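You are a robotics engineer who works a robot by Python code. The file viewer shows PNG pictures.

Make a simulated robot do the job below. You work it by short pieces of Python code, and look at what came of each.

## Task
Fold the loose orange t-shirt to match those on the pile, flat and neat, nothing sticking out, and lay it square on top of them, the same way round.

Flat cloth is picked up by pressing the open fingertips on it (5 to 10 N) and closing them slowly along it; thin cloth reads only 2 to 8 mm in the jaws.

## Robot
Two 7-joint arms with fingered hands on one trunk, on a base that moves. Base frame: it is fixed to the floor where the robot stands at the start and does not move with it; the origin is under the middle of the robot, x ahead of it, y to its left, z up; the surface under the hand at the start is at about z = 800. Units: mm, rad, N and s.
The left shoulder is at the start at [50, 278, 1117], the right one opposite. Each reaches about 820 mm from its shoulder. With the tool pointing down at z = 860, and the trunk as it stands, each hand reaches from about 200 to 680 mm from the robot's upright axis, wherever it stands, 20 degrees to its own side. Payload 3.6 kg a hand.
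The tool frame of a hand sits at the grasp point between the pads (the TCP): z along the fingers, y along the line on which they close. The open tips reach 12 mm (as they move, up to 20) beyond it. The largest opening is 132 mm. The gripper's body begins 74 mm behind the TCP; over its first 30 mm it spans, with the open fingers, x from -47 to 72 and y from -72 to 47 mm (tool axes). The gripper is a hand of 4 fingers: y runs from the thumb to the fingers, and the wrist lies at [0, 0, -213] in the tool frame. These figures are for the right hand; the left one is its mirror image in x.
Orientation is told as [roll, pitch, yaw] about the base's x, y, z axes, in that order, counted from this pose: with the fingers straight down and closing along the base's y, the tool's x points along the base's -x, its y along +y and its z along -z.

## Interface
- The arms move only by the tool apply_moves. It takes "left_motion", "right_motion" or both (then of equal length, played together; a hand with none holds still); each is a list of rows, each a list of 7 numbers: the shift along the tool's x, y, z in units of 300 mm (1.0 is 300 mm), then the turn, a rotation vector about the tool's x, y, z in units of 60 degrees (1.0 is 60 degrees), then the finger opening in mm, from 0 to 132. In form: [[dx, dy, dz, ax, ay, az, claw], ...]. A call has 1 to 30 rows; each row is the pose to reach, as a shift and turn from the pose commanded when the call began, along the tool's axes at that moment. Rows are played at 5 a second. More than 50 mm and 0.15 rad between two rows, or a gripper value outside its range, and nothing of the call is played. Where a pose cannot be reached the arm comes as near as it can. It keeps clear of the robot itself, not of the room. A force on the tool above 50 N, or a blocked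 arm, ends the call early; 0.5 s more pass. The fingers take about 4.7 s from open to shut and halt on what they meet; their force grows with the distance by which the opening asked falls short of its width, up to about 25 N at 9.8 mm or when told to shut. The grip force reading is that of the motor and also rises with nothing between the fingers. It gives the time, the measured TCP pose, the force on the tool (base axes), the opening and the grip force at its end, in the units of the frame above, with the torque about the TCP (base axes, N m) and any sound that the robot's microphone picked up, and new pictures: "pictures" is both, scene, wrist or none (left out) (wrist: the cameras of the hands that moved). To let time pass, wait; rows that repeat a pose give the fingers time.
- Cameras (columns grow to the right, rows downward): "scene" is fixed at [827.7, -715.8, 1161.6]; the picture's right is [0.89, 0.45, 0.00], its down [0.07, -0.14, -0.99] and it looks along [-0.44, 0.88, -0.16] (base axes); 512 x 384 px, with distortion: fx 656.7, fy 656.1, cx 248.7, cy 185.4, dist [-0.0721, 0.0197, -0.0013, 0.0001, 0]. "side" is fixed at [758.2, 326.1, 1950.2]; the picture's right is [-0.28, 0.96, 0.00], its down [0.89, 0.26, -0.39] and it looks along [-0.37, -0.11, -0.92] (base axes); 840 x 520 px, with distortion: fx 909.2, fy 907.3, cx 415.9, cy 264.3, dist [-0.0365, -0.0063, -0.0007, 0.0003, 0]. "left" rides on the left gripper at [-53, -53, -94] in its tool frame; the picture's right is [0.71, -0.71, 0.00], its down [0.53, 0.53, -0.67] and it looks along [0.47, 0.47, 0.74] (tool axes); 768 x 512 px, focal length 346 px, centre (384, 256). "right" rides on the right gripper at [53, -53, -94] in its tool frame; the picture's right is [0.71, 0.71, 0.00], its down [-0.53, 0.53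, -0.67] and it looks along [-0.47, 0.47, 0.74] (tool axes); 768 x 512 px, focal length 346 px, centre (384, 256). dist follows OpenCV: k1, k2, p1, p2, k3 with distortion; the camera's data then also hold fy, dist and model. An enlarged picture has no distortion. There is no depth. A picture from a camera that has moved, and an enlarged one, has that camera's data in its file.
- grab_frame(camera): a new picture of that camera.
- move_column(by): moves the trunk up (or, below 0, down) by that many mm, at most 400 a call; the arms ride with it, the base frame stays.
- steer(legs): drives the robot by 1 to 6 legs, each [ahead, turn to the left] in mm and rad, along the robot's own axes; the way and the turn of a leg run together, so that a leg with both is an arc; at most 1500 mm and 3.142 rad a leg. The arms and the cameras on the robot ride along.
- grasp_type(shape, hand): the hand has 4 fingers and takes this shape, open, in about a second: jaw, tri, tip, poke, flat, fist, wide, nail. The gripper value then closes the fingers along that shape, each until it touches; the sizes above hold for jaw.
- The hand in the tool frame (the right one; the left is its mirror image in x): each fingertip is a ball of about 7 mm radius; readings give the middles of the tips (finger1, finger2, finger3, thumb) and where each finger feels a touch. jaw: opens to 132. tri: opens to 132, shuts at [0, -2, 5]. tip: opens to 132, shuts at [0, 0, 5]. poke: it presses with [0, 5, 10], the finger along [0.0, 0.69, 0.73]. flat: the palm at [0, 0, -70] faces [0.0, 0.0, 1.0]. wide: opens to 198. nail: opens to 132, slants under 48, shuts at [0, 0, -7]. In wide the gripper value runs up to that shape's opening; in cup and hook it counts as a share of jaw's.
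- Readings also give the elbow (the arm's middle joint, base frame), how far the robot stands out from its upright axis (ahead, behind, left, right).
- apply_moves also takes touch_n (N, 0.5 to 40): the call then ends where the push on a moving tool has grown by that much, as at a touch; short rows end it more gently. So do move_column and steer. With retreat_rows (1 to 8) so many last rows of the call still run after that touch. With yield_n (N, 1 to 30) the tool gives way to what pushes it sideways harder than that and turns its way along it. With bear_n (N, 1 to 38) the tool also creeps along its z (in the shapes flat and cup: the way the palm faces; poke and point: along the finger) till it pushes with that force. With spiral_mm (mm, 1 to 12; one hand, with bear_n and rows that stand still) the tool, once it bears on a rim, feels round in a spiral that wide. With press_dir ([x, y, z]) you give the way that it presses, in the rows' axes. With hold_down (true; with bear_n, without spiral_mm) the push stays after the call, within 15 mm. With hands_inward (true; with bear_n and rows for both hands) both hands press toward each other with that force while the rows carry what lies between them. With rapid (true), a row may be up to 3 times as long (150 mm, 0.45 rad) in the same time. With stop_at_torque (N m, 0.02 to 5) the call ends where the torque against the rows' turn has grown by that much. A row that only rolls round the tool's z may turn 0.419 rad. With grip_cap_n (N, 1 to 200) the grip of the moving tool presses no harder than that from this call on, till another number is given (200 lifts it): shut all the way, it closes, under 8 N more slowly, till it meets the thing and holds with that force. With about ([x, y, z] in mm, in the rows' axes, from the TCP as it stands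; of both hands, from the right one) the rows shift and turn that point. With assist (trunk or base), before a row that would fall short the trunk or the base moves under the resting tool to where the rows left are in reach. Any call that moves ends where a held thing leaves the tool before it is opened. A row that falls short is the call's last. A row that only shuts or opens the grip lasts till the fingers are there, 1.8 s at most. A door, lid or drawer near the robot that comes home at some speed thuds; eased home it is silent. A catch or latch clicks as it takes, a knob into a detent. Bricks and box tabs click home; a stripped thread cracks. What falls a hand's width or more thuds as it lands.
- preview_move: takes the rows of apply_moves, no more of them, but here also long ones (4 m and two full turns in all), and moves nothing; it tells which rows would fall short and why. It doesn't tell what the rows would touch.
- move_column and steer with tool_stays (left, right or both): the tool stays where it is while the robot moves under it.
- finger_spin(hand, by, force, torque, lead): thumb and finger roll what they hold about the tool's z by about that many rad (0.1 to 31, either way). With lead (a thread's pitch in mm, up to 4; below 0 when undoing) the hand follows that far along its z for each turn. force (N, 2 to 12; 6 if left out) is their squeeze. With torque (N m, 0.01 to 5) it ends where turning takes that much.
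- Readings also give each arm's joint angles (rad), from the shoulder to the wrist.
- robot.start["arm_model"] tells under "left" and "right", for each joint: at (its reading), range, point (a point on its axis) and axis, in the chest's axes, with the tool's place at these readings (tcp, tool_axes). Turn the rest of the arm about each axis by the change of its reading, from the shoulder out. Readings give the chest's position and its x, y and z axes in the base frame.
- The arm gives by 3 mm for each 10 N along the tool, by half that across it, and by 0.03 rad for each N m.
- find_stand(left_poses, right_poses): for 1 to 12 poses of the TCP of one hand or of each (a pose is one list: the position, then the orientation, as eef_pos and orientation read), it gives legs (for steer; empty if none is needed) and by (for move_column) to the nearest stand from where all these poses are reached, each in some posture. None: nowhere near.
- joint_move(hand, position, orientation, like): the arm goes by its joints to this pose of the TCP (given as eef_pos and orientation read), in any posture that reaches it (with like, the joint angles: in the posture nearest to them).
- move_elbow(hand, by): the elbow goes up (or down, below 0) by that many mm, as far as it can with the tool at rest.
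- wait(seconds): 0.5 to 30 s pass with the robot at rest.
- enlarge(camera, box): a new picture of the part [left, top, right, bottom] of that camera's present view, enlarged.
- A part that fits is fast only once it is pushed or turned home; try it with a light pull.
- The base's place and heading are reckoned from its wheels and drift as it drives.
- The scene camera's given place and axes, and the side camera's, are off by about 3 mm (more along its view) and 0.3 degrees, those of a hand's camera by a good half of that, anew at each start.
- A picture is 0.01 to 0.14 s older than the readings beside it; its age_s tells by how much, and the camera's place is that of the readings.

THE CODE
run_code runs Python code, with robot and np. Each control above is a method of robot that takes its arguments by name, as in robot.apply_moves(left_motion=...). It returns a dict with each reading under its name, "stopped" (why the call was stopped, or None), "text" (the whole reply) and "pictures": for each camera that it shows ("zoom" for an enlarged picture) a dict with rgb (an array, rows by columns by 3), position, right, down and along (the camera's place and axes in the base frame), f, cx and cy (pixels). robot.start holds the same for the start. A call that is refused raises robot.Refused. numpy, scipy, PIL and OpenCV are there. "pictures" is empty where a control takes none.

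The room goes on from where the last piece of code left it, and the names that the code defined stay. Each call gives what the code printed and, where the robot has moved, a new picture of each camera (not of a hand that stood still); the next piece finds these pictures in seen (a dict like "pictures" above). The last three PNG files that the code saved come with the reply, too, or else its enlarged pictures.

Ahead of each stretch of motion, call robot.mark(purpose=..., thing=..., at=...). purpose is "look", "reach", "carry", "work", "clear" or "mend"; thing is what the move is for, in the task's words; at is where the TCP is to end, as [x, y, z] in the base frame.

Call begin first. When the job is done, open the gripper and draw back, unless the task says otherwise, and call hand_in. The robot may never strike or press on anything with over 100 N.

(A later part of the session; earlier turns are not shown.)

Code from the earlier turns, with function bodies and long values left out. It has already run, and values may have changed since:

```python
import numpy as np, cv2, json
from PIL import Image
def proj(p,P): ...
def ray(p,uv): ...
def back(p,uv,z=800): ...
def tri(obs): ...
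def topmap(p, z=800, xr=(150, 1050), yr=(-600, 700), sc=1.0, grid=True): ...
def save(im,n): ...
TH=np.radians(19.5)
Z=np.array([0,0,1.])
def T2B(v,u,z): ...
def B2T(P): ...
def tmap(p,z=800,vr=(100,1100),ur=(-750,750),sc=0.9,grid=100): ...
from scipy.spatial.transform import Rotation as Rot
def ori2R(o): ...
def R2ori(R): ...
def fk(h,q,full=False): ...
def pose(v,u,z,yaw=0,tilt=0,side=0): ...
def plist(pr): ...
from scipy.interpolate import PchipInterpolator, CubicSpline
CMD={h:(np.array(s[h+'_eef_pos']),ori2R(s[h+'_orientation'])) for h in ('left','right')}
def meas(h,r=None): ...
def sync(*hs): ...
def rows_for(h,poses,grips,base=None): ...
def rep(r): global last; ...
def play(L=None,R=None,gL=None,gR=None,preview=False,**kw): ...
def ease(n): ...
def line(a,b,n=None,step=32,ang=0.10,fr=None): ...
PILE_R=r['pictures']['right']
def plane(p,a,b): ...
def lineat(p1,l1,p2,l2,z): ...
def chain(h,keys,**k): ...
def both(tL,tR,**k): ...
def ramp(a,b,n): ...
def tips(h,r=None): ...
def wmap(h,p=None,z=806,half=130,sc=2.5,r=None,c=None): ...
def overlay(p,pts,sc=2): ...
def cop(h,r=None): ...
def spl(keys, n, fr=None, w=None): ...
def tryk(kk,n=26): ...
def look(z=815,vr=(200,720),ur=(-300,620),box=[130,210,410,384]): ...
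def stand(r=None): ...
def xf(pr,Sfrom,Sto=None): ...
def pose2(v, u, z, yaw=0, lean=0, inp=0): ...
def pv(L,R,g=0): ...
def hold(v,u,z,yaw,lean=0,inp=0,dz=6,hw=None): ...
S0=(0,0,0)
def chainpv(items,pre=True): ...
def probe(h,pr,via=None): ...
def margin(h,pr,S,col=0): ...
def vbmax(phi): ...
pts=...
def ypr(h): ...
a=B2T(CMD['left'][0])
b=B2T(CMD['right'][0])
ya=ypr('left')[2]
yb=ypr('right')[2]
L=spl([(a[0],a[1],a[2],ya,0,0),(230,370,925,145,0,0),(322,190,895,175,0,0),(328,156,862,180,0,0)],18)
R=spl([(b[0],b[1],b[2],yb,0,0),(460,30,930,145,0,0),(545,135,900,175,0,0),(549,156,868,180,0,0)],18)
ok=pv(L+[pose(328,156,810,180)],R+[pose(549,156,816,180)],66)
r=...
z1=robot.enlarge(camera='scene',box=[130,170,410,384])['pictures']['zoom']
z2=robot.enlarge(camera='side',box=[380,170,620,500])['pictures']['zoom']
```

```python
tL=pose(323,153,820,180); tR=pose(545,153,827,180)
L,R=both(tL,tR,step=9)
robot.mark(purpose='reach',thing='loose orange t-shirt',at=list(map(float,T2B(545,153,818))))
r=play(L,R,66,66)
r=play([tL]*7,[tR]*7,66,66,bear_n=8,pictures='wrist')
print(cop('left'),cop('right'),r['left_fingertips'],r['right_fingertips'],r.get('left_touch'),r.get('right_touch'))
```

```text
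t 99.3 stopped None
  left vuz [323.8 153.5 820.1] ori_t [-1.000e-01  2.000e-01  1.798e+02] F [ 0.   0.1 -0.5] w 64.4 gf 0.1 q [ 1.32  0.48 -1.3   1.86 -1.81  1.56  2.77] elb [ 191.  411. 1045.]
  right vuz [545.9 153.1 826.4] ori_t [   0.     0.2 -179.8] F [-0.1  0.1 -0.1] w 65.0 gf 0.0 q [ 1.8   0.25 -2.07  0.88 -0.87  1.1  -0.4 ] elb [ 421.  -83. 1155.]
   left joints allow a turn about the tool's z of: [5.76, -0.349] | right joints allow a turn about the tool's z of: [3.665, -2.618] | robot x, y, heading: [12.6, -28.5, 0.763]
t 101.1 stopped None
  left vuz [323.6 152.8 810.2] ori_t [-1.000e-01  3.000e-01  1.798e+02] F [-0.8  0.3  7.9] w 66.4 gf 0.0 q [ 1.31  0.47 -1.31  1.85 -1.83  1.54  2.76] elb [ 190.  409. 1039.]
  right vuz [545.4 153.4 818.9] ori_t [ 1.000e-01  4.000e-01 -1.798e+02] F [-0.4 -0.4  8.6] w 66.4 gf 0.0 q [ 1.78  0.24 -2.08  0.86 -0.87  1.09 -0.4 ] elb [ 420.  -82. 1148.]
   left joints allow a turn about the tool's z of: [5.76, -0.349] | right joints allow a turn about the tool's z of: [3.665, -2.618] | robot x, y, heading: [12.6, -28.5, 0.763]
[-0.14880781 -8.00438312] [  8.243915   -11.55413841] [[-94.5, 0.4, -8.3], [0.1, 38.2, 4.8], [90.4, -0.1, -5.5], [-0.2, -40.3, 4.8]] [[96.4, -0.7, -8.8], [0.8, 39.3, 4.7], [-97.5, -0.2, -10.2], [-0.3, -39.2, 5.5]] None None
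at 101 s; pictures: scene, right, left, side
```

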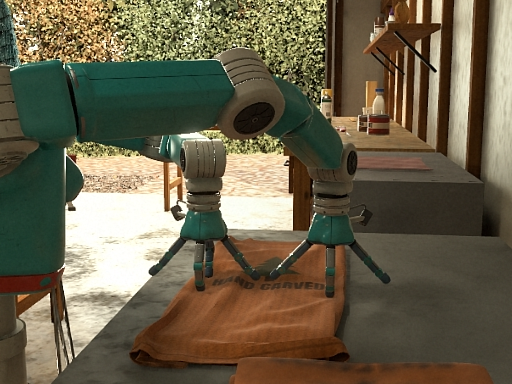

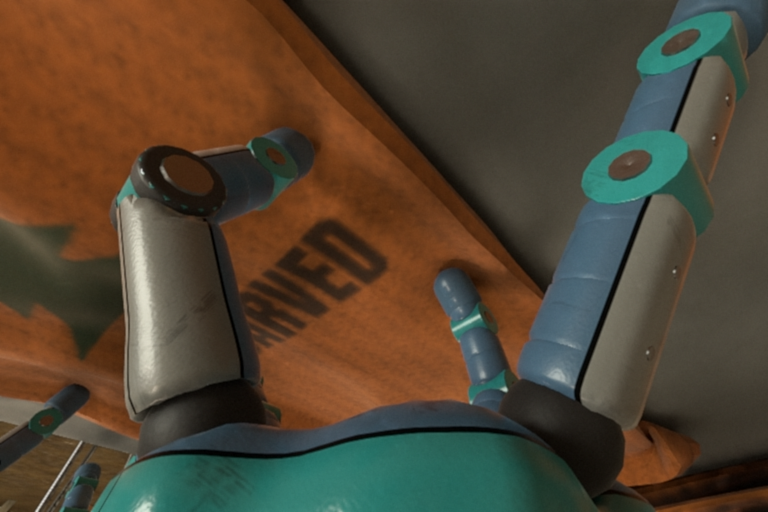

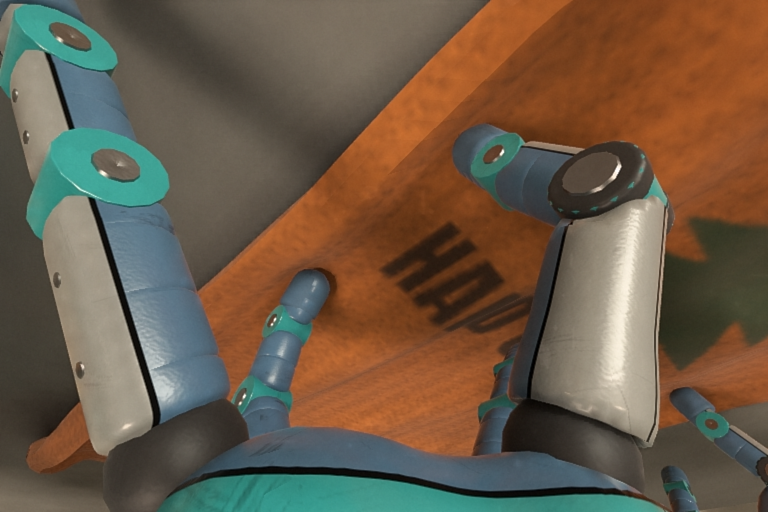

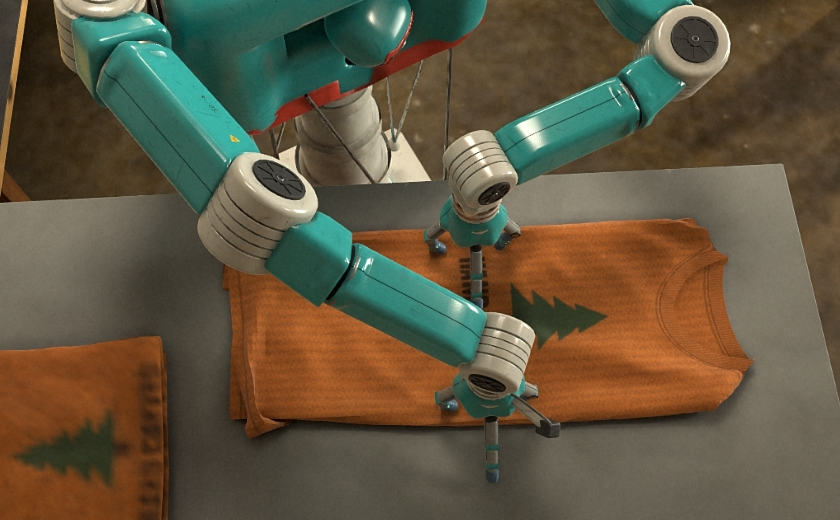

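```python
n=16
g=ramp(66,0,n)+[0]*3
L=[pose(323.5,153,808,180)]*len(g); R=[pose(545,153,816.5,180)]*len(g)
robot.mark(purpose='work',thing='loose orange t-shirt',at=list(map(float,T2B(545,153,817))))
r=play(L,R,g,g,bear_n=8,pictures='wrist')
print(r['left_fingertips'],r['right_fingertips'],r.get('left_touch'),r.get('right_touch'))
z1=robot.enlarge(camera='scene',box=[150,215,390,384])['pictures']['zoom']
```

```text
t 110.2 stopped None
  left vuz [323.5 153.5 806.6] ori_t [   0.     0.  -179.7] F [-1.3  1.3  9.7] w 16.8 gf 24.8 q [ 1.3   0.47 -1.31  1.84 -1.84  1.54  2.76] elb [ 189.  409. 1037.]
  right vuz [544.8 153.2 815.7] ori_t [ -0.6  -0.2 179.7] F [0.2 1.3 7.3] w 17.4 gf 24.7 q [ 1.78  0.24 -2.07  0.86 -0.87  1.09 -0.4 ] elb [ 421.  -83. 1145.]
   left joints allow a turn about the tool's z of: [5.76, -0.349] | right joints allow a turn about the tool's z of: [3.665, -2.618] | robot x, y, heading: [12.6, -28.5, 0.765]
[[-83.0, 0.2, 0.3], [-0.3, 7.1, 0.9], [75.9, 0.0, 3.2], [-0.1, -8.7, 0.4]] [[74.8, 0.0, 3.5], [0.6, 8.4, 1.3], [-83.2, 0.8, 1.3], [-0.5, -8.1, 2.2]] None None
at 110 s; pictures: scene, right, left, side, 160_zoom.png
```

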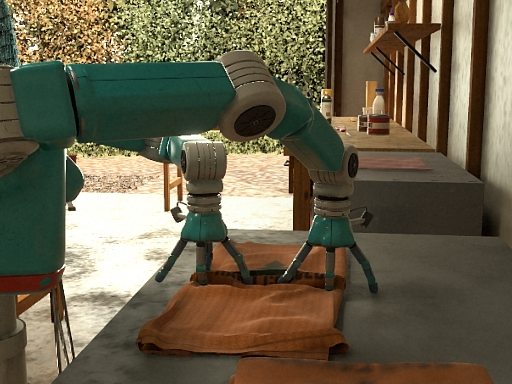

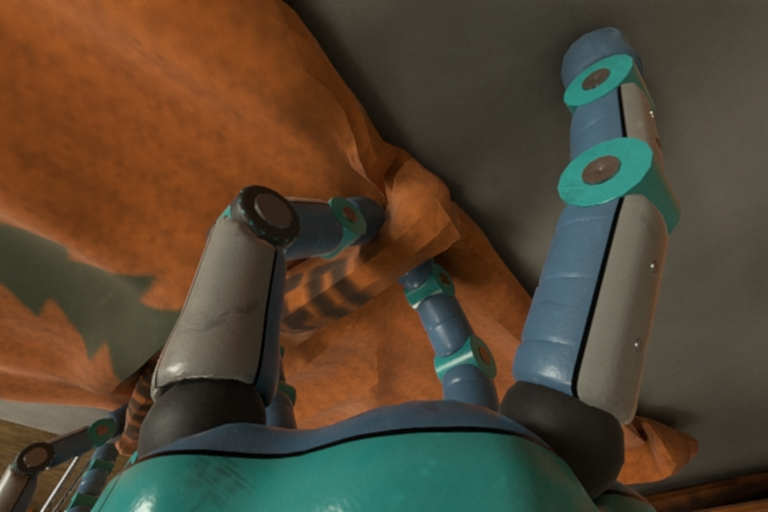

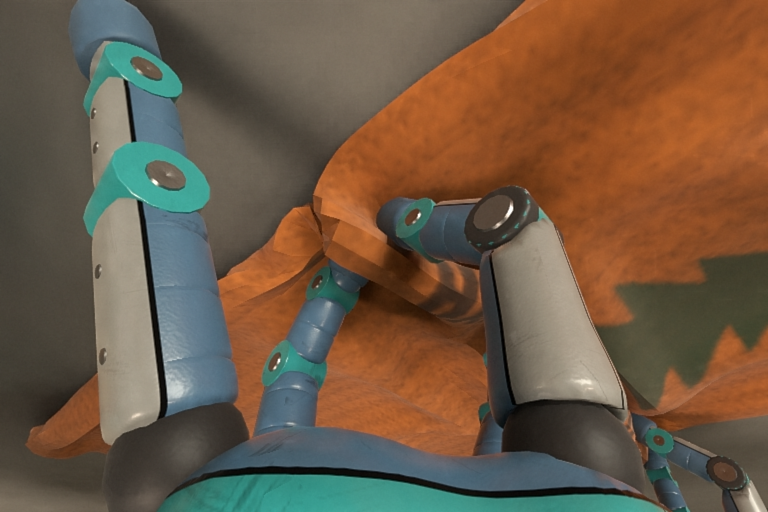

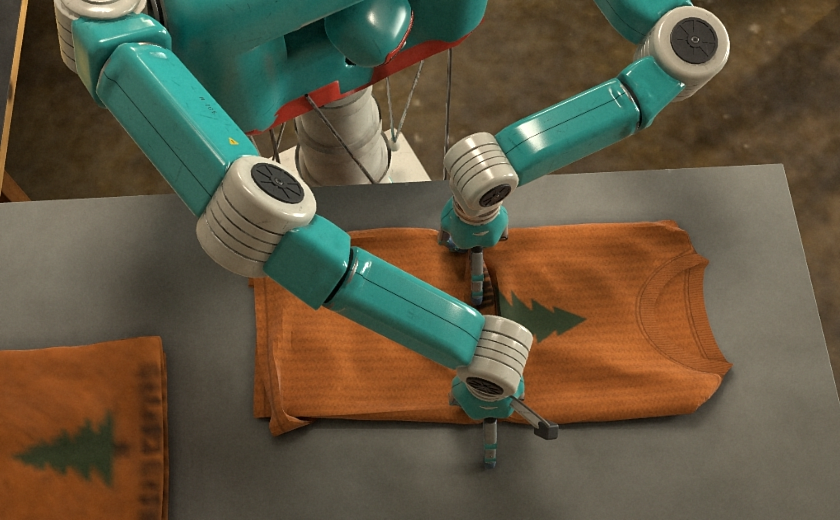

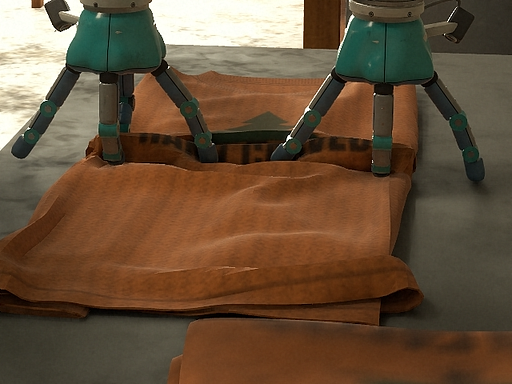

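```python
tL=pose2(322,153,918,180,4); tR=pose2(546,153,926,180,8)
L,R=both(tL,tR,step=13)
robot.mark(purpose='work',thing='loose orange t-shirt',at=list(map(float,tR[0])))
r=play(L,R,0,0,pictures='wrist')
z1=robot.enlarge(camera='scene',box=[150,195,390,375])['pictures']['zoom']
```

```text
t 112.3 stopped None
  left vuz [322.  153.  914.6] ori_t [  -3.9   -0.6 -180. ] F [ 0.3  0.6 -0.8] w 16.5 gf 25.1 q [ 1.49  0.48 -1.17  1.88 -1.62  1.74  2.83] elb [ 207.  401. 1102.]
  right vuz [546.  153.3 921.3] ori_t [  -7.3   -0.4 -179.7] F [-0.4  0.3 -1.1] w 17.1 gf 24.5 q [ 1.95  0.45 -1.97  1.08 -0.85  1.09 -0.38] elb [ 431. -125. 1219.]
   left joints allow a turn about the tool's z of: [5.76, -0.175] | right joints allow a turn about the tool's z of: [3.665, -2.793] | robot x, y, heading: [12.6, -28.5, 0.765]
at 112 s; pictures: scene, right, left, side, 163_zoom.png
```

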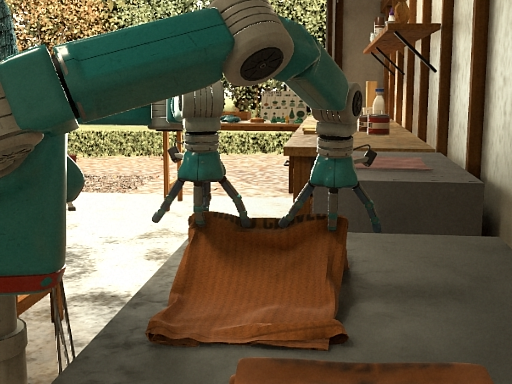

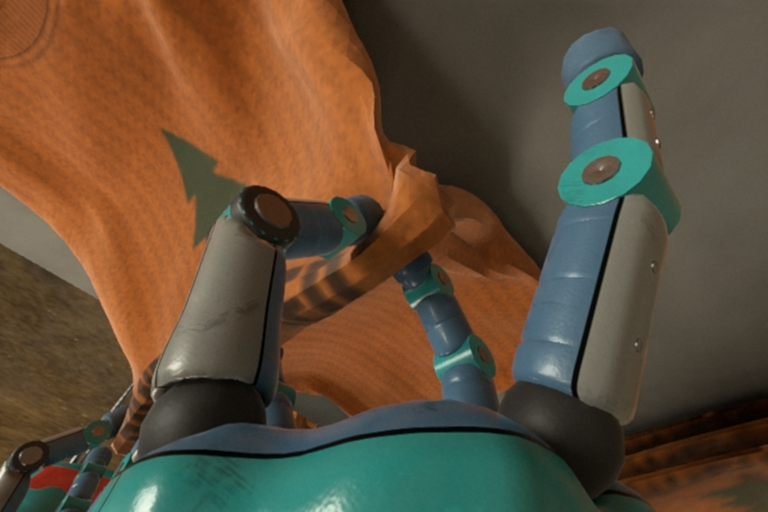

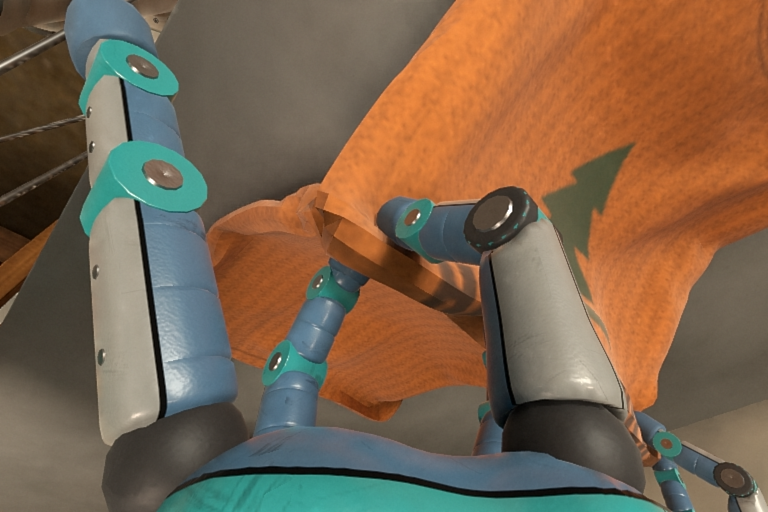

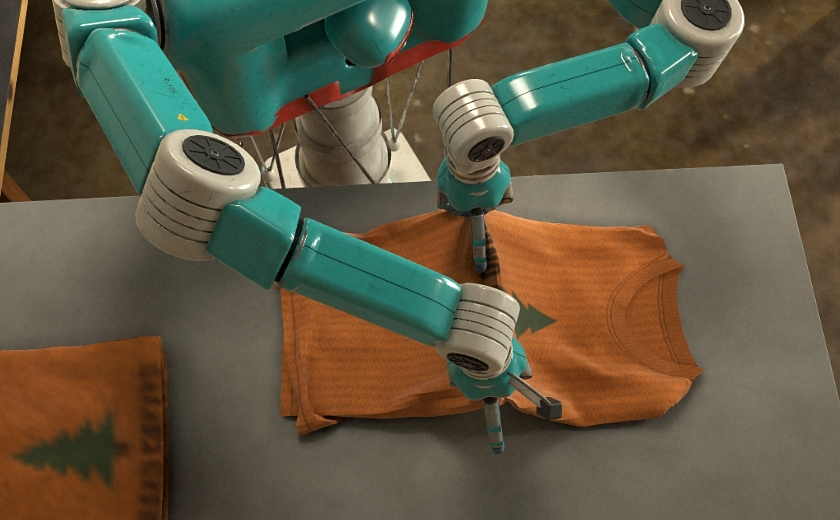

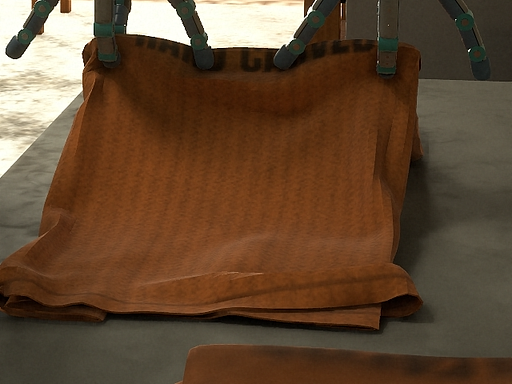

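```python
def spl2(keys,n,w=None,fr=None):
    # keys: (v,u,z,yaw,leanL,leanR,inpL,inpR,hw) of the hold's middle
    K=np.array(keys,float); d=np.linalg.norm(np.diff(K[:,:3],axis=0),axis=1)+2*np.abs(np.diff(K[:,3])) if w is None else np.array(w,float)
    t=np.r_[0,np.cumsum(d)]; t/=t[-1]
    f=PchipInterpolator(t,K); L=[];R=[]
    for k in f(ease(n) if fr is None else fr):
        L.append(hold(k[0],k[1],k[2],k[3],k[4],k[6],dz=8,hw=k[8])[0]); R.append(hold(k[0],k[1],k[2],k[3],k[5],k[7],dz=8,hw=k[8])[1])
    return L,R
L,R=spl2([(434,153,918,180,4,8,0,0,112),(434,153,1060,180,14,22,0,0,113),(432,153,1190,180,25,38,0,0,114)],17)
if pv(L,R,0):
    robot.mark(purpose='work',thing='loose orange t-shirt',at=list(map(float,R[-1][0])))
    r=play(L,R,0,0,pictures='wrist')
    z1=robot.enlarge(camera='scene',box=[110,20,450,290])['pictures']['zoom']
```

```text
every row is in reach
t 116.3 stopped None
  left vuz [ 320.   153.6 1186.2] ori_t [-2.480e+01 -1.000e-01 -1.798e+02] F [ 0.   0.9 -0.3] w 15.9 gf 25.4 q [ 2.54  0.51 -1.67  1.44 -0.88  1.82  2.43] elb [ 122.  276. 1383.]
  right vuz [ 547.1  155.6 1193.8] ori_t [ -37.4    0.  -179.9] F [-1.8  0.2 -1.5] w 16.8 gf 25.0 q [ 2.18  0.81 -1.7   1.16 -0.68  1.1  -0.44] elb [ 415. -226. 1312.]
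   left joints allow a turn about the tool's z of: [5.585, -0.873] | right joints allow a turn about the tool's z of: [3.84, -2.793] | robot x, y, heading: [12.6, -28.5, 0.765]
at 117 s; pictures: scene, right, left, side, 167_zoom.png
```

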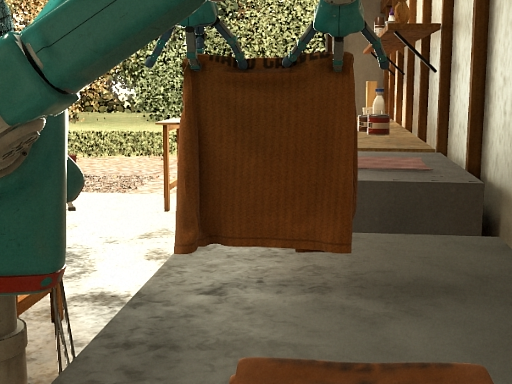

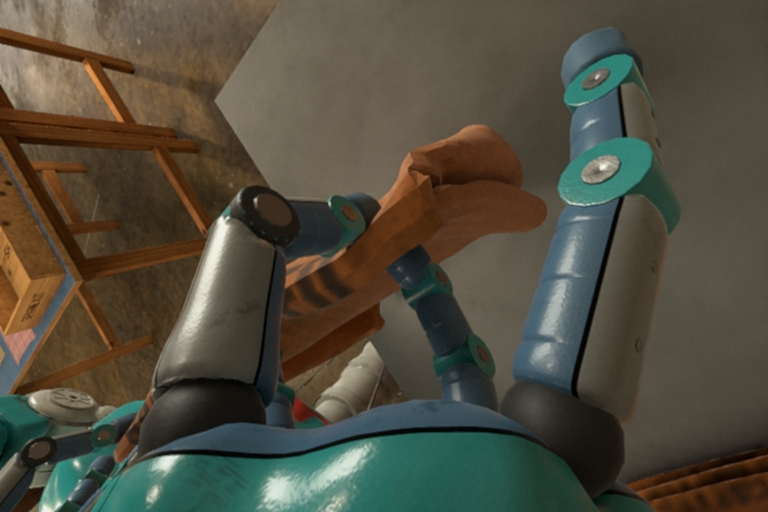

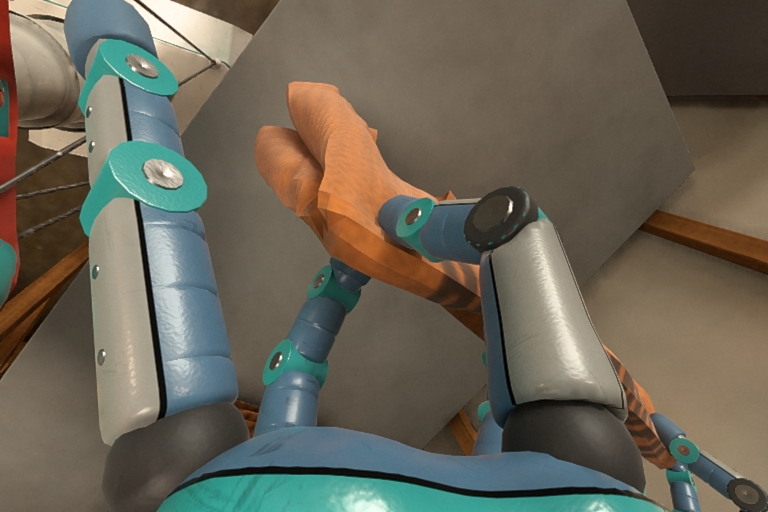

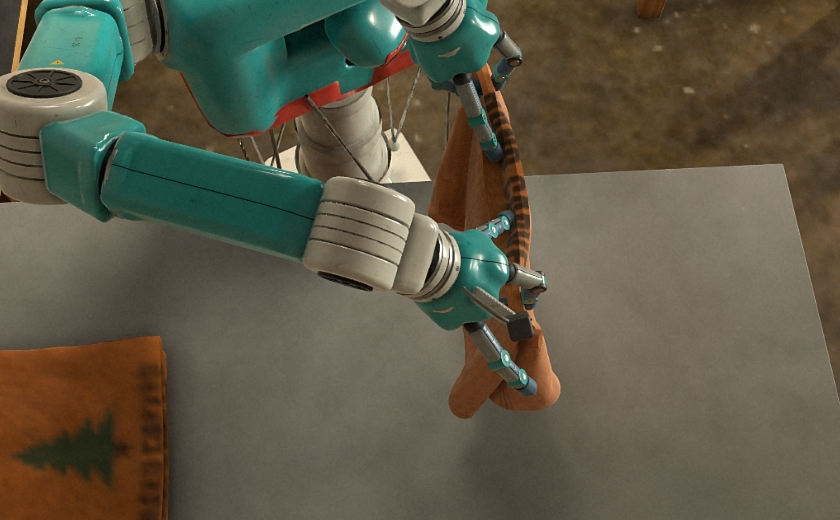

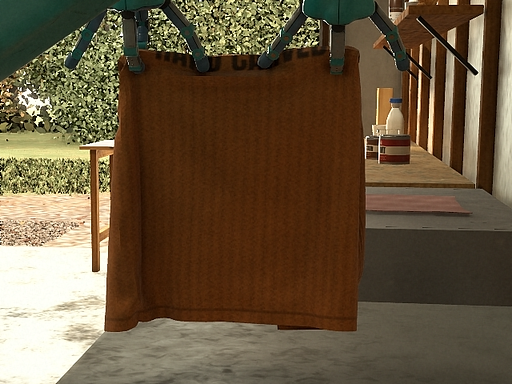

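```python
print('feet',B2T(back(seen['right'],[[133,68],[197,147],[150,342],[85,170],[118,226]],0)).round(0))
for nm,obs in (('hem far',[(seen['scene'],[351,252]),(seen['side'],[459,414])]),('hem near',[(seen['scene'],[175,252]),(seen['side'],[430,222])])):
    X,e=tri(obs); print(nm,B2T(X).round(0),e)
import glob
fs=sorted(glob.glob('pics/*')); print(len(fs),fs[-8:])
im=Image.open([f for f in fs if 'left' in f][-1]); print(im.info)
save(tmap(seen['left'],z=0,vr=(-900,600),ur=(-900,900),sc=0.5,grid=100),'floor.png')
```

```text
feet [[ -736.  1914.     0.]
 [ -657.  1304.     0.]
 [-2020.   746.     0.]
 [-1611.  1914.     0.]
 [-1624.  1465.     0.]]
hem far [574. 120. 881.] [array([-1.6, -0.5]), array([-0.1,  2.2])]
hem near [294. 101. 870.] [array([7.5, 3.4]), array([ -1.7, -10.4])]
430 ['pics/168_left.json', 'pics/168_left.png', 'pics/168_right.json', 'pics/168_right.png', 'pics/168_scene.json', 'pics/168_scene.png', 'pics/168_side.json', 'pics/168_side.png']
{}
at 117 s; pictures: floor.png
```

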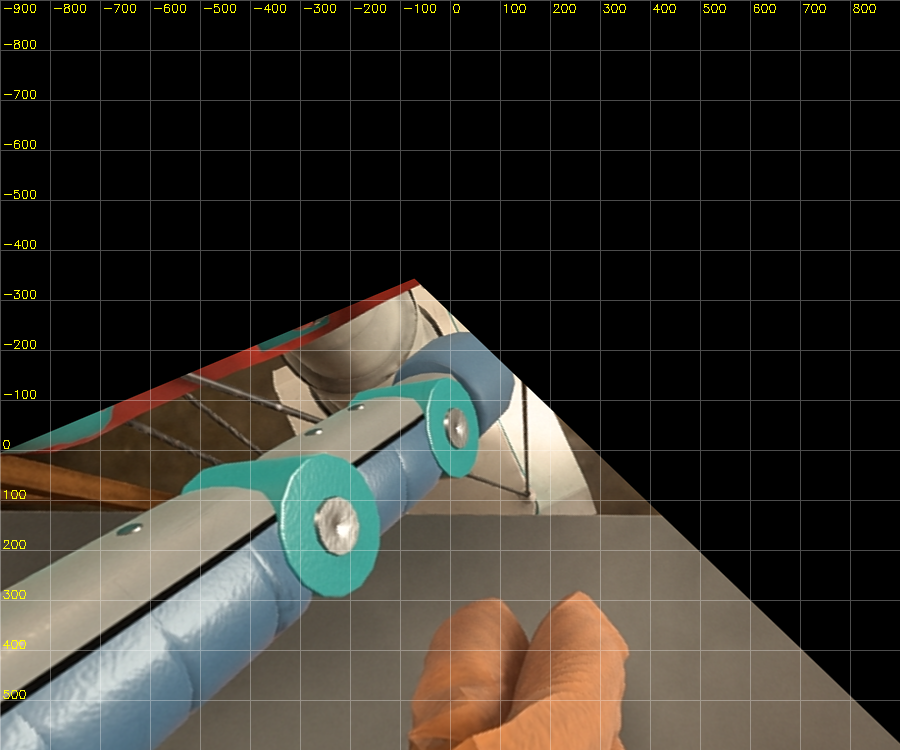

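```python
def H2(S,v,u,z,yaw,lL,lR,iL,iR,hw=113):
    return xf(hold(v,u,z,yaw,lL,iL,dz=8,hw=hw)[0],S),xf(hold(v,u,z,yaw,lR,iR,dz=8,hw=hw)[1],S)
def cpv(items):
    P=[H2(*k) for k in items]; return pv([p[0] for p in P],[p[1] for p in P],0)
def marg(k):
    S=k[0]; return [round(margin(h,hold(k[1],k[2],k[3],k[4],k[5+i],k[7+i],dz=8,hw=113)[i],S)) for i,h in enumerate(('left','right'))]
turn=[(S0,480,-5,1215,130,35,42,0,0),(S0,500,10,1225,90,50,50,0,0),(S0,540,30,1225,60,65,55,0,0)]
for S2,S3,S4,iL,iR,yw in (((28,-172,-40),(28,-172,-26),(50,-180,-14),14,14,8),((28,-172,-38),(28,-172,-24),(50,-180,-13),16,10,8),((28,-180,-37),(28,-180,-24),(50,-188,-13),18,10,6)):
    seq=[(S2,604,-605,1200,yw,88,70,iL,iR),(S2,601,-520,1140,0,82,45,12,18),(S3,601,-520,1140,0,82,45,12,18),(S3,597,-400,1010,-2.4,60,25,5,5),(S4,597,-400,1010,-2.4,60,25,5,5),(S4,587,-268,885,-2.4,35,20,3,3)]
    print(S2,S3,S4,[marg(k) for k in seq]); cpv(turn+seq)
```

```text
(28, -172, -40) (28, -172, -26) (50, -180, -14) [[31, 34], [62, -7], [-6, 91], [23, 27], [-13, 123], [20, 47]]
left hand would fall short: row 8 (row 8: the arm is stretched; short by 12.0 mm and 0.017 rad; another posture of the arm reaches the last pose; with assist the robot looks for a place from which the rows are in reach)
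(28, -172, -38) (28, -172, -24) (50, -180, -13) [[24, 30], [53, 11], [-16, 100], [13, 44], [-18, 128], [15, 56]]
left hand would fall short: row 6, 8 (row 6: the arm is stretched; short by 12.0 mm and 0.017 rad; another posture of the arm reaches the last pose; with assist the robot looks for a place from which the rows are in reach)
(28, -180, -37) (28, -180, -24) (50, -188, -13) [[21, 26], [53, 15], [-11, 99], [17, 38], [-14, 125], [18, 47]]
left hand would fall short: row 6, 8 (row 6: the arm is stretched; short by 4.0 mm and 0.0 rad; another posture of the arm reaches the last pose; with assist the robot looks for a place from which the rows are in reach)
at 118 s; pictures: scene, side
```

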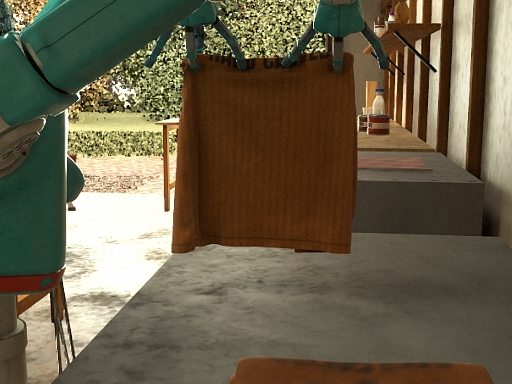

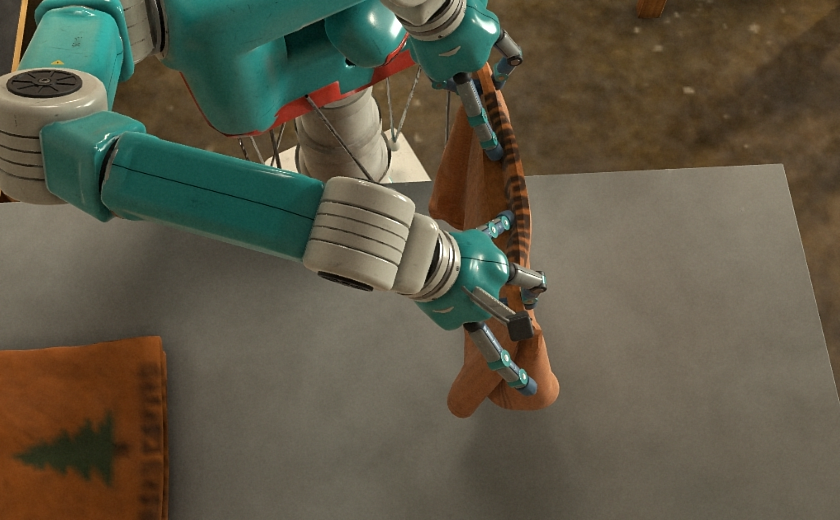

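```python
def need(i,Ss,v,u,z,yaw,lr,m0=10):
    h=('left','right')[i]
    for inp in range(0,41,3):
        okl=[ln for ln in range(lr[0],lr[1]+1,5) if all(margin(h,hold(v,u,z,yaw,ln,inp,dz=8,hw=113)[i],S)>m0 for S in Ss)]
        if okl: return (inp,min(okl),max(okl))
for p2,p3,adv in ((-36,-18,15),(-34,-18,15),(-34,-20,12),(-32,-18,12),(-36,-20,15)):
    S2=(vbmax(p2),-178,p2); S3=(S2[0]+adv,-178-adv*0.5,p3)
    print(np.round(S2),np.round(S3))
    print('  start',[need(i,[S2],604,-608,1200,7,(40,95)) for i in (0,1)])
    for u,z in ((-450,1060),(-410,1020),(-370,980)):
        print('  mid',u,[need(i,[S2,S3],595,u,z,-2.4,(15,85)) for i in (0,1)])
    print('  end',[need(i,[S3],587,-268,885,-2.4,(10,50)) for i in (0,1)])
```

```text
[  29. -178.  -36.] [  44. -186.  -18.]
  start [(12, 95, 95), (3, 75, 95)]
  mid -450 [(12, 75, 85), (12, 15, 15)]
  mid -410 [(6, 70, 85), (15, 15, 15)]
  mid -370 [(3, 60, 85), (21, 15, 15)]
  end [(0, 25, 50), (0, 10, 10)]
[  31. -178.  -34.] [  46. -186.  -18.]
  start [(18, 95, 95), (0, 70, 95)]
  mid -450 [(12, 70, 85), (9, 15, 20)]
  mid -410 [(6, 65, 85), (12, 15, 15)]
  mid -370 [(3, 55, 85), (18, 15, 15)]
  end [(0, 20, 50), (0, 10, 10)]
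[  31. -178.  -34.] [  43. -184.  -20.]
  start [(18, 95, 95), (0, 70, 95)]
  mid -450 [(9, 75, 85), (9, 15, 20)]
  mid -410 [(3, 75, 80), (12, 15, 15)]
  mid -370 [(0, 60, 80), (18, 15, 15)]
  end [(0, 15, 50), (0, 10, 10)]
[  34. -178.  -32.] [  46. -184.  -18.]
  start [(30, 95, 95), (0, 55, 95)]
  mid -450 [(12, 75, 85), (3, 15, 15)]
  mid -410 [(6, 70, 85), (6, 15, 15)]
  mid -370 [(3, 60, 85), (12, 15, 15)]
  end [(0, 20, 50), (0, 10, 15)]
[  29. -178.  -36.] [  44. -186.  -20.]
  start [(12, 95, 95), (3, 75, 95)]
  mid -450 [(9, 75, 85), (12, 15, 15)]
  mid -410 [(3, 70, 85), (15, 15, 15)]
  mid -370 [(0, 60, 85), (21, 15, 15)]
  end [(0, 15, 50), (0, 10, 10)]
at 118 s; pictures: none, as the robot has not moved
```

```python
def r2t(x,y,z,yaw,S=None):
    S=stand() if S is None else S; c,s_=np.cos(np.radians(S[2])),np.sin(np.radians(S[2]))
    return (S[0]+c*x-s_*y,S[1]+s_*x+c*y,z,yaw+S[2])
keys=[(432,153,1190,180,25,38,0,0,114),r2t(480,-5,1212,130)+(35,42,0,0,113.5),r2t(500,10,1225,90)+(50,50,0,0,113.5),r2t(540,30,1228,60)+(65,58,0,0,113.5)]
L,R=spl2(keys,28)
if pv(L,R,0):
    robot.mark(purpose='carry',thing='folded orange t-shirt',at=list(map(float,R[-1][0])))
    r=play(L,R,0,0,pictures='wrist')
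```

```text
every row is in reach
t 123.6 stopped None
  left vuz [ 495.1  332.9 1222.9] ori_t [-64.6  -0.1  84.5] F [ 2.7  1.6 -1.9] w 15.7 gf 25.0 q [ 2.09  1.17 -1.58  1.77 -1.76  0.66  0.84] elb [  46.  484. 1292.]
  right vuz [ 472.4  108.7 1231.8] ori_t [-57.9   0.7  84.5] F [ 0.1  0.8 -1.3] w 16.8 gf 25.0 q [ 2.69  0.51 -1.95  1.59 -1.42  1.49  1.86] elb [ 279. -156. 1406.]
   left joints allow a turn about the tool's z of: [3.84, -2.269] | right joints allow a turn about the tool's z of: [1.222, -4.887] | robot x, y, heading: [12.6, -28.5, 0.765]
at 124 s; pictures: scene, right, left, side
```

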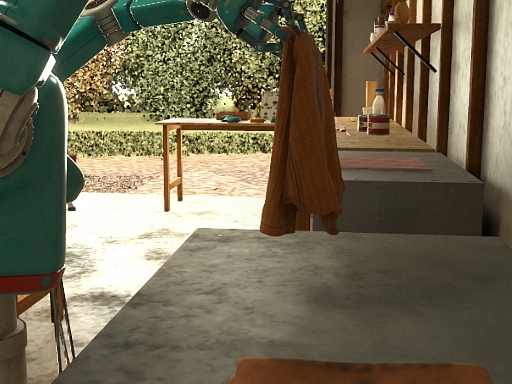

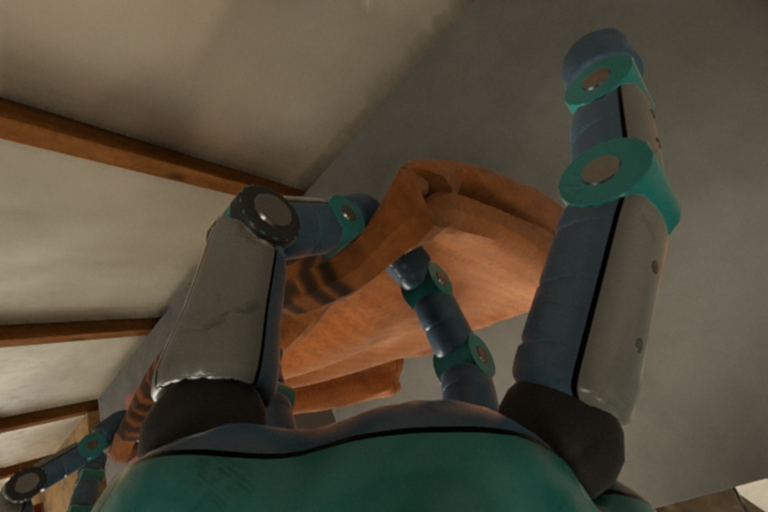

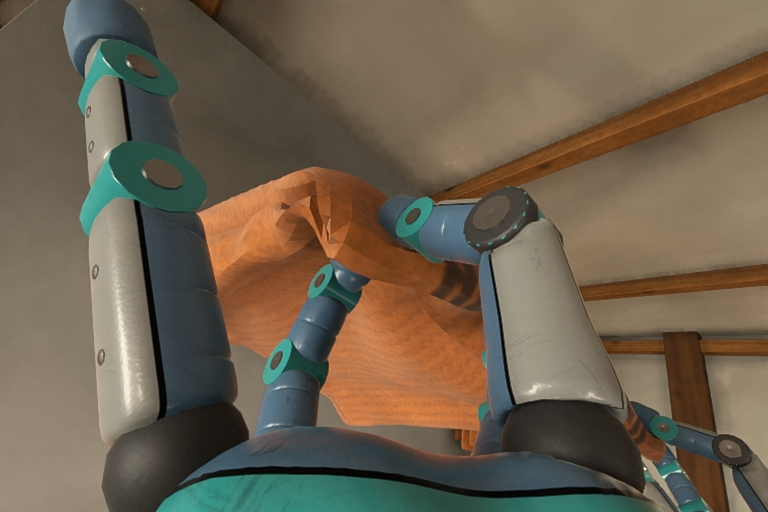

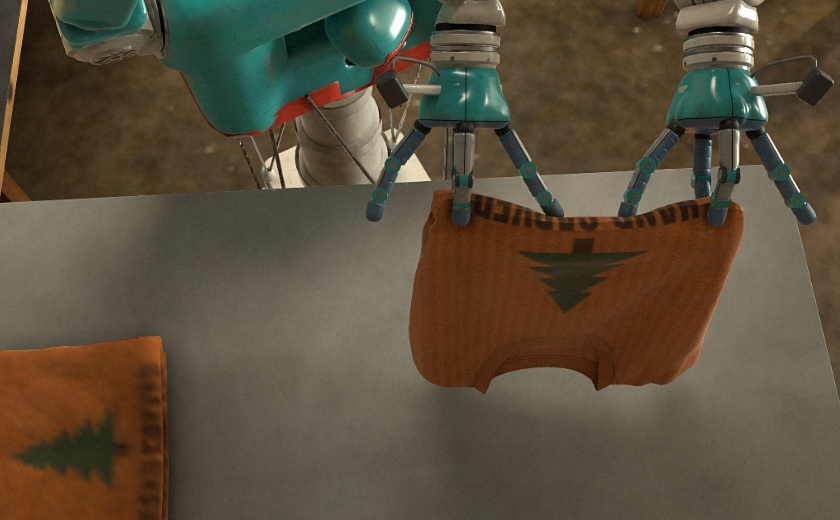

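```python
z1=robot.enlarge(camera='scene',box=[200,15,420,245])['pictures']['zoom']
Image.fromarray(z1['rgb']).resize((1024,768),Image.BICUBIC).save('z.png')
z2=robot.enlarge(camera='side',box=[380,170,780,410])['pictures']['zoom']; save(z2['rgb'],'z2.png')
ps=robot.grab_frame(camera='scene')['pictures']['scene']; pd=robot.grab_frame(camera='side')['pictures']['side']
for nm,a,b in (('collar tip R',[334,235],[485,393]),('collar tip L',[305,229],[598,389])):
    X,e=tri([(ps,a),(pd,b)]); print(nm,B2T(X).round(0),e)
for z in (880,890,900): print(z,B2T(back(pd,[[485,393],[598,389],[415,365],[672,383]],z)).round(0).tolist())
```

```text
collar tip R [550. 152. 900.] [array([1.2, 0.4]), array([ 0. , -1.9])]
collar tip L [519. 295. 870.] [array([13.7,  3.9]), array([ -1.4, -22.5])]
880 [[547.0, 154.0, 880.0], [550.0, 291.0, 880.0], [507.0, 72.0, 880.0], [548.0, 382.0, 880.0]]
890 [[549.0, 153.0, 890.0], [553.0, 289.0, 890.0], [510.0, 71.0, 890.0], [551.0, 379.0, 890.0]]
900 [[552.0, 152.0, 900.0], [555.0, 286.0, 900.0], [513.0, 71.0, 900.0], [553.0, 376.0, 900.0]]
at 125 s; pictures: z.png, z2.png
```

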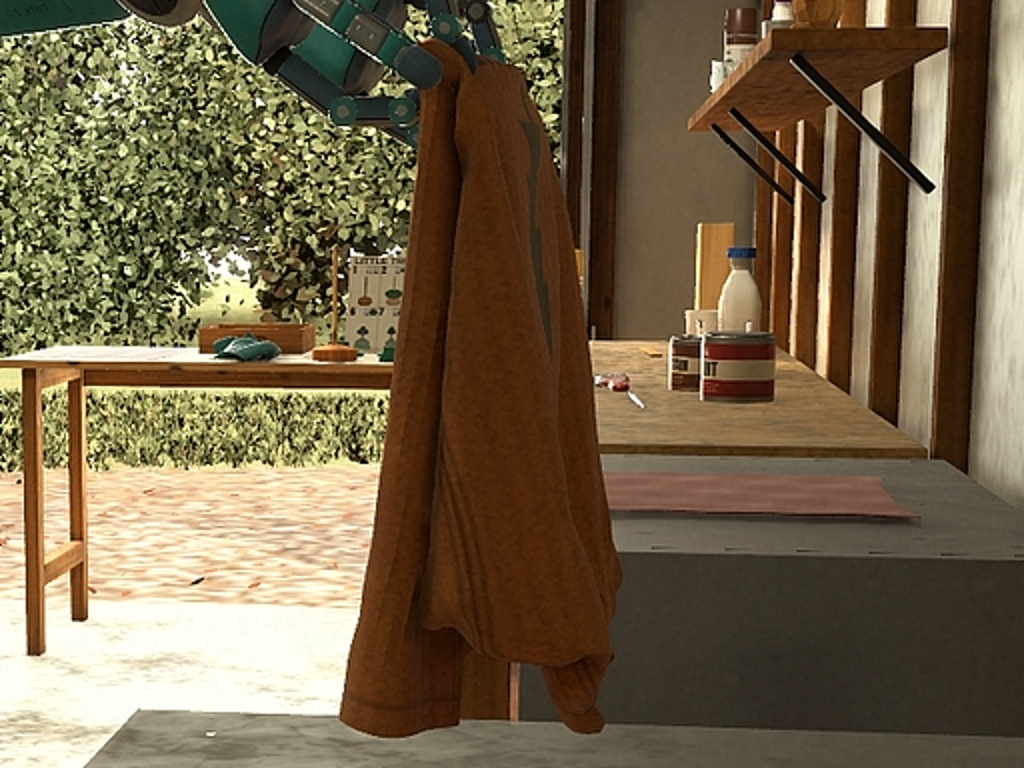

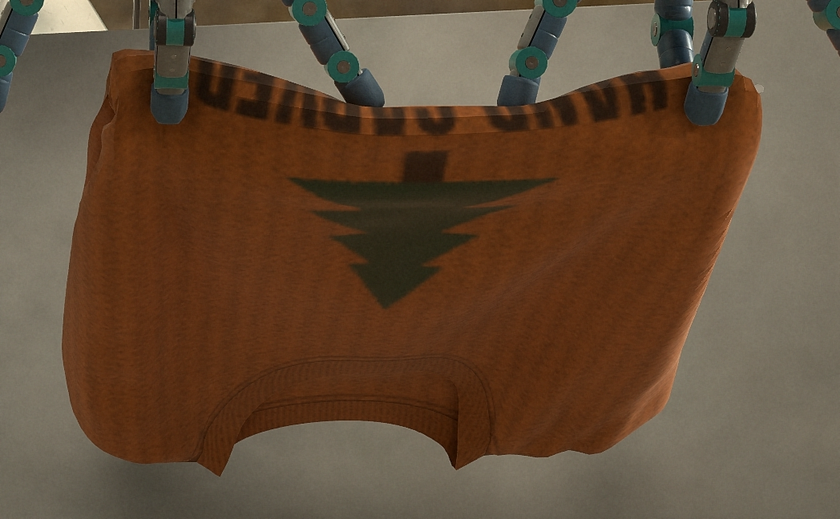

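```python
robot.mark(purpose='carry',thing='folded orange t-shirt',at=list(map(float,T2B(330,-400,1232))))
r=robot.steer(legs=[[-170,0],[0,float(np.radians(-58.5))]]); rep(r); sync(); print(stand())
S=stand(); d=np.array([26,-180])-S[:2]; print(np.degrees(np.arctan2(d[1],d[0])),np.linalg.norm(d))
```

```text
t 129.3 stopped None
  left vuz [ 449.1 -269.3 1222.8] ori_t [-64.8   0.2  28.2] F [ 2.3 -1.2 -1.4] w 15.7 gf 25.5 q [ 2.09  1.17 -1.58  1.77 -1.77  0.65  0.85] elb [ 327.  189. 1292.]
  right vuz [ 249.6 -374.5 1231.7] ori_t [-57.9   0.7  28.4] F [ 0.7  0.4 -1.1] w 16.8 gf 25.5 q [ 2.69  0.52 -1.95  1.6  -1.42  1.49  1.86] elb [ -79. -360. 1407.]
   robot x, y, heading: [-97.1, -101.1, -0.219]
[-125.27836225  -62.88840872  -32.04777571]
-37.74511435761237 191.3119643377569
at 129 s; pictures: scene, right, left, side
```

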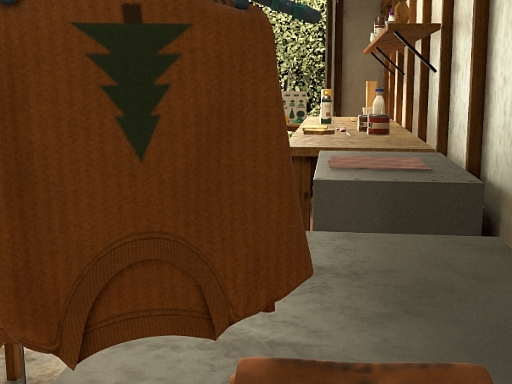

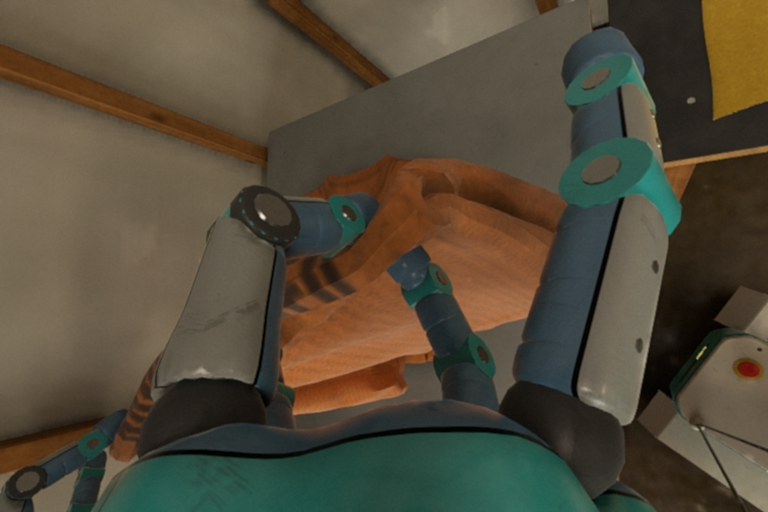

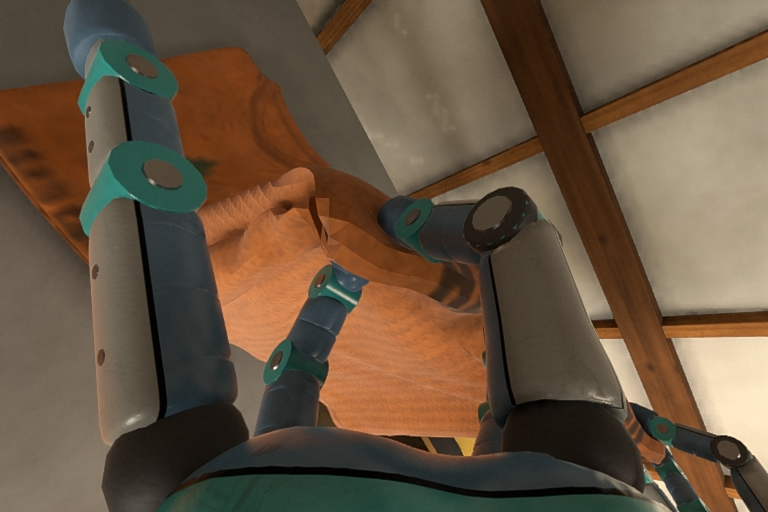

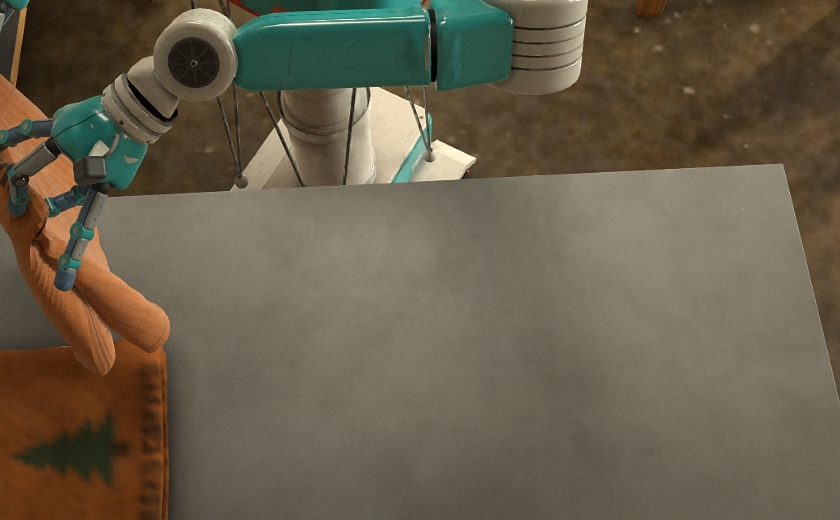

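```python
def t2r(P,S=None):
    S=stand() if S is None else S; c,s_=np.cos(np.radians(S[2])),np.sin(np.radians(S[2])); P=np.atleast_2d(P)
    dx,du=P[:,0]-S[0],P[:,1]-S[1]; return np.c_[c*dx+s_*du,-s_*dx+c*du].round(0)
for z in (100,150,250):
    print(z,t2r(B2T(back(seen['right'],[[638,420],[661,390],[715,318],[740,286],[672,385],[712,333]],z))).tolist())
print('side table edge',B2T(back(seen['right'],[[666,166],[767,152],[608,27]],800)).round(0))
z1=robot.enlarge(camera='right',box=[600,130,768,480])['pictures']['zoom']
save(tmap(seen['right'],z=150,vr=(-450,400),ur=(-750,250),sc=1.0,grid=100),'floor.png')
```

```text
100 [[255.0, 212.0], [255.0, 107.0], [257.0, -125.0], [257.0, -221.0], [244.0, 80.0], [244.0, -88.0]]
150 [[261.0, 200.0], [261.0, 99.0], [263.0, -123.0], [263.0, -215.0], [250.0, 73.0], [251.0, -88.0]]
250 [[274.0, 175.0], [274.0, 83.0], [276.0, -120.0], [276.0, -204.0], [264.0, 60.0], [265.0, -87.0]]
side table edge [[ 144. -513.  800.]
 [  60. -510.  800.]
 [ 192. -720.  800.]]
at 132 s; pictures: floor.png
```

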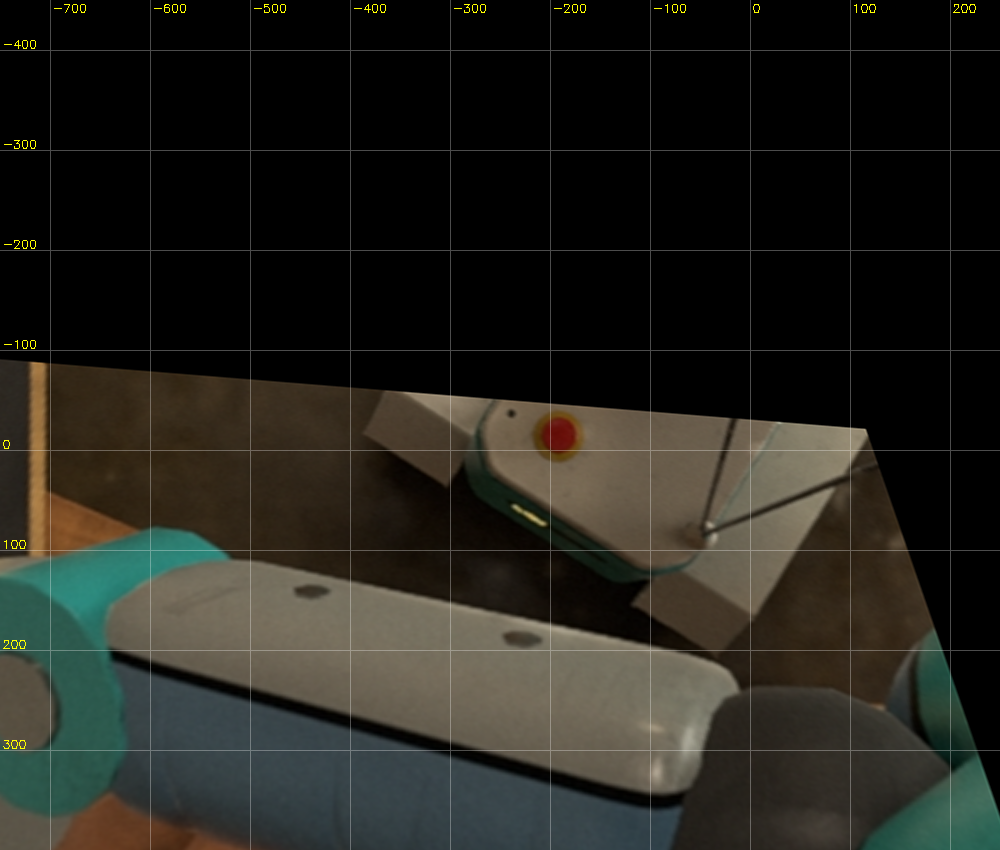

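```python
robot.mark(purpose='carry',thing='folded orange t-shirt',at=list(map(float,T2B(380,-520,1232))))
r=robot.steer(legs=[[0,float(np.radians(-7.2))],[188,0]]); rep(r); sync(); print(stand())
save(np.hstack([tmap(r['pictures'][c],z=848,vr=(350,850),ur=(-750,-150),sc=1.1,grid=50) for c in ('left','right')]) if 'left' in r['pictures'] else np.hstack([tmap(robot.grab_frame(camera=c)['pictures'][c],z=848,vr=(350,850),ur=(-750,-150),sc=1.1,grid=50) for c in ('left','right')]),'w.png')
```

```text
t 135.1 stopped None
  left vuz [ 560.8 -459.5 1223.4] ori_t [-64.9   0.1  20.9] F [ 2.  -1.5 -1.4] w 15.7 gf 25.4 q [ 2.09  1.17 -1.58  1.77 -1.77  0.66  0.85] elb [ 499.    9. 1291.]
  right vuz [ 349.9 -538.3 1232.3] ori_t [-58.    0.7  21.1] F [ 0.5  0.3 -0.9] w 16.8 gf 24.9 q [ 2.69  0.52 -1.95  1.6  -1.42  1.49  1.86] elb [  27. -484. 1407.]
   robot x, y, heading: [76.1, -165.9, -0.342]
[  16.35645953 -181.78692536  -39.09515659]
at 136 s; pictures: scene, right, left, side, w.png
```

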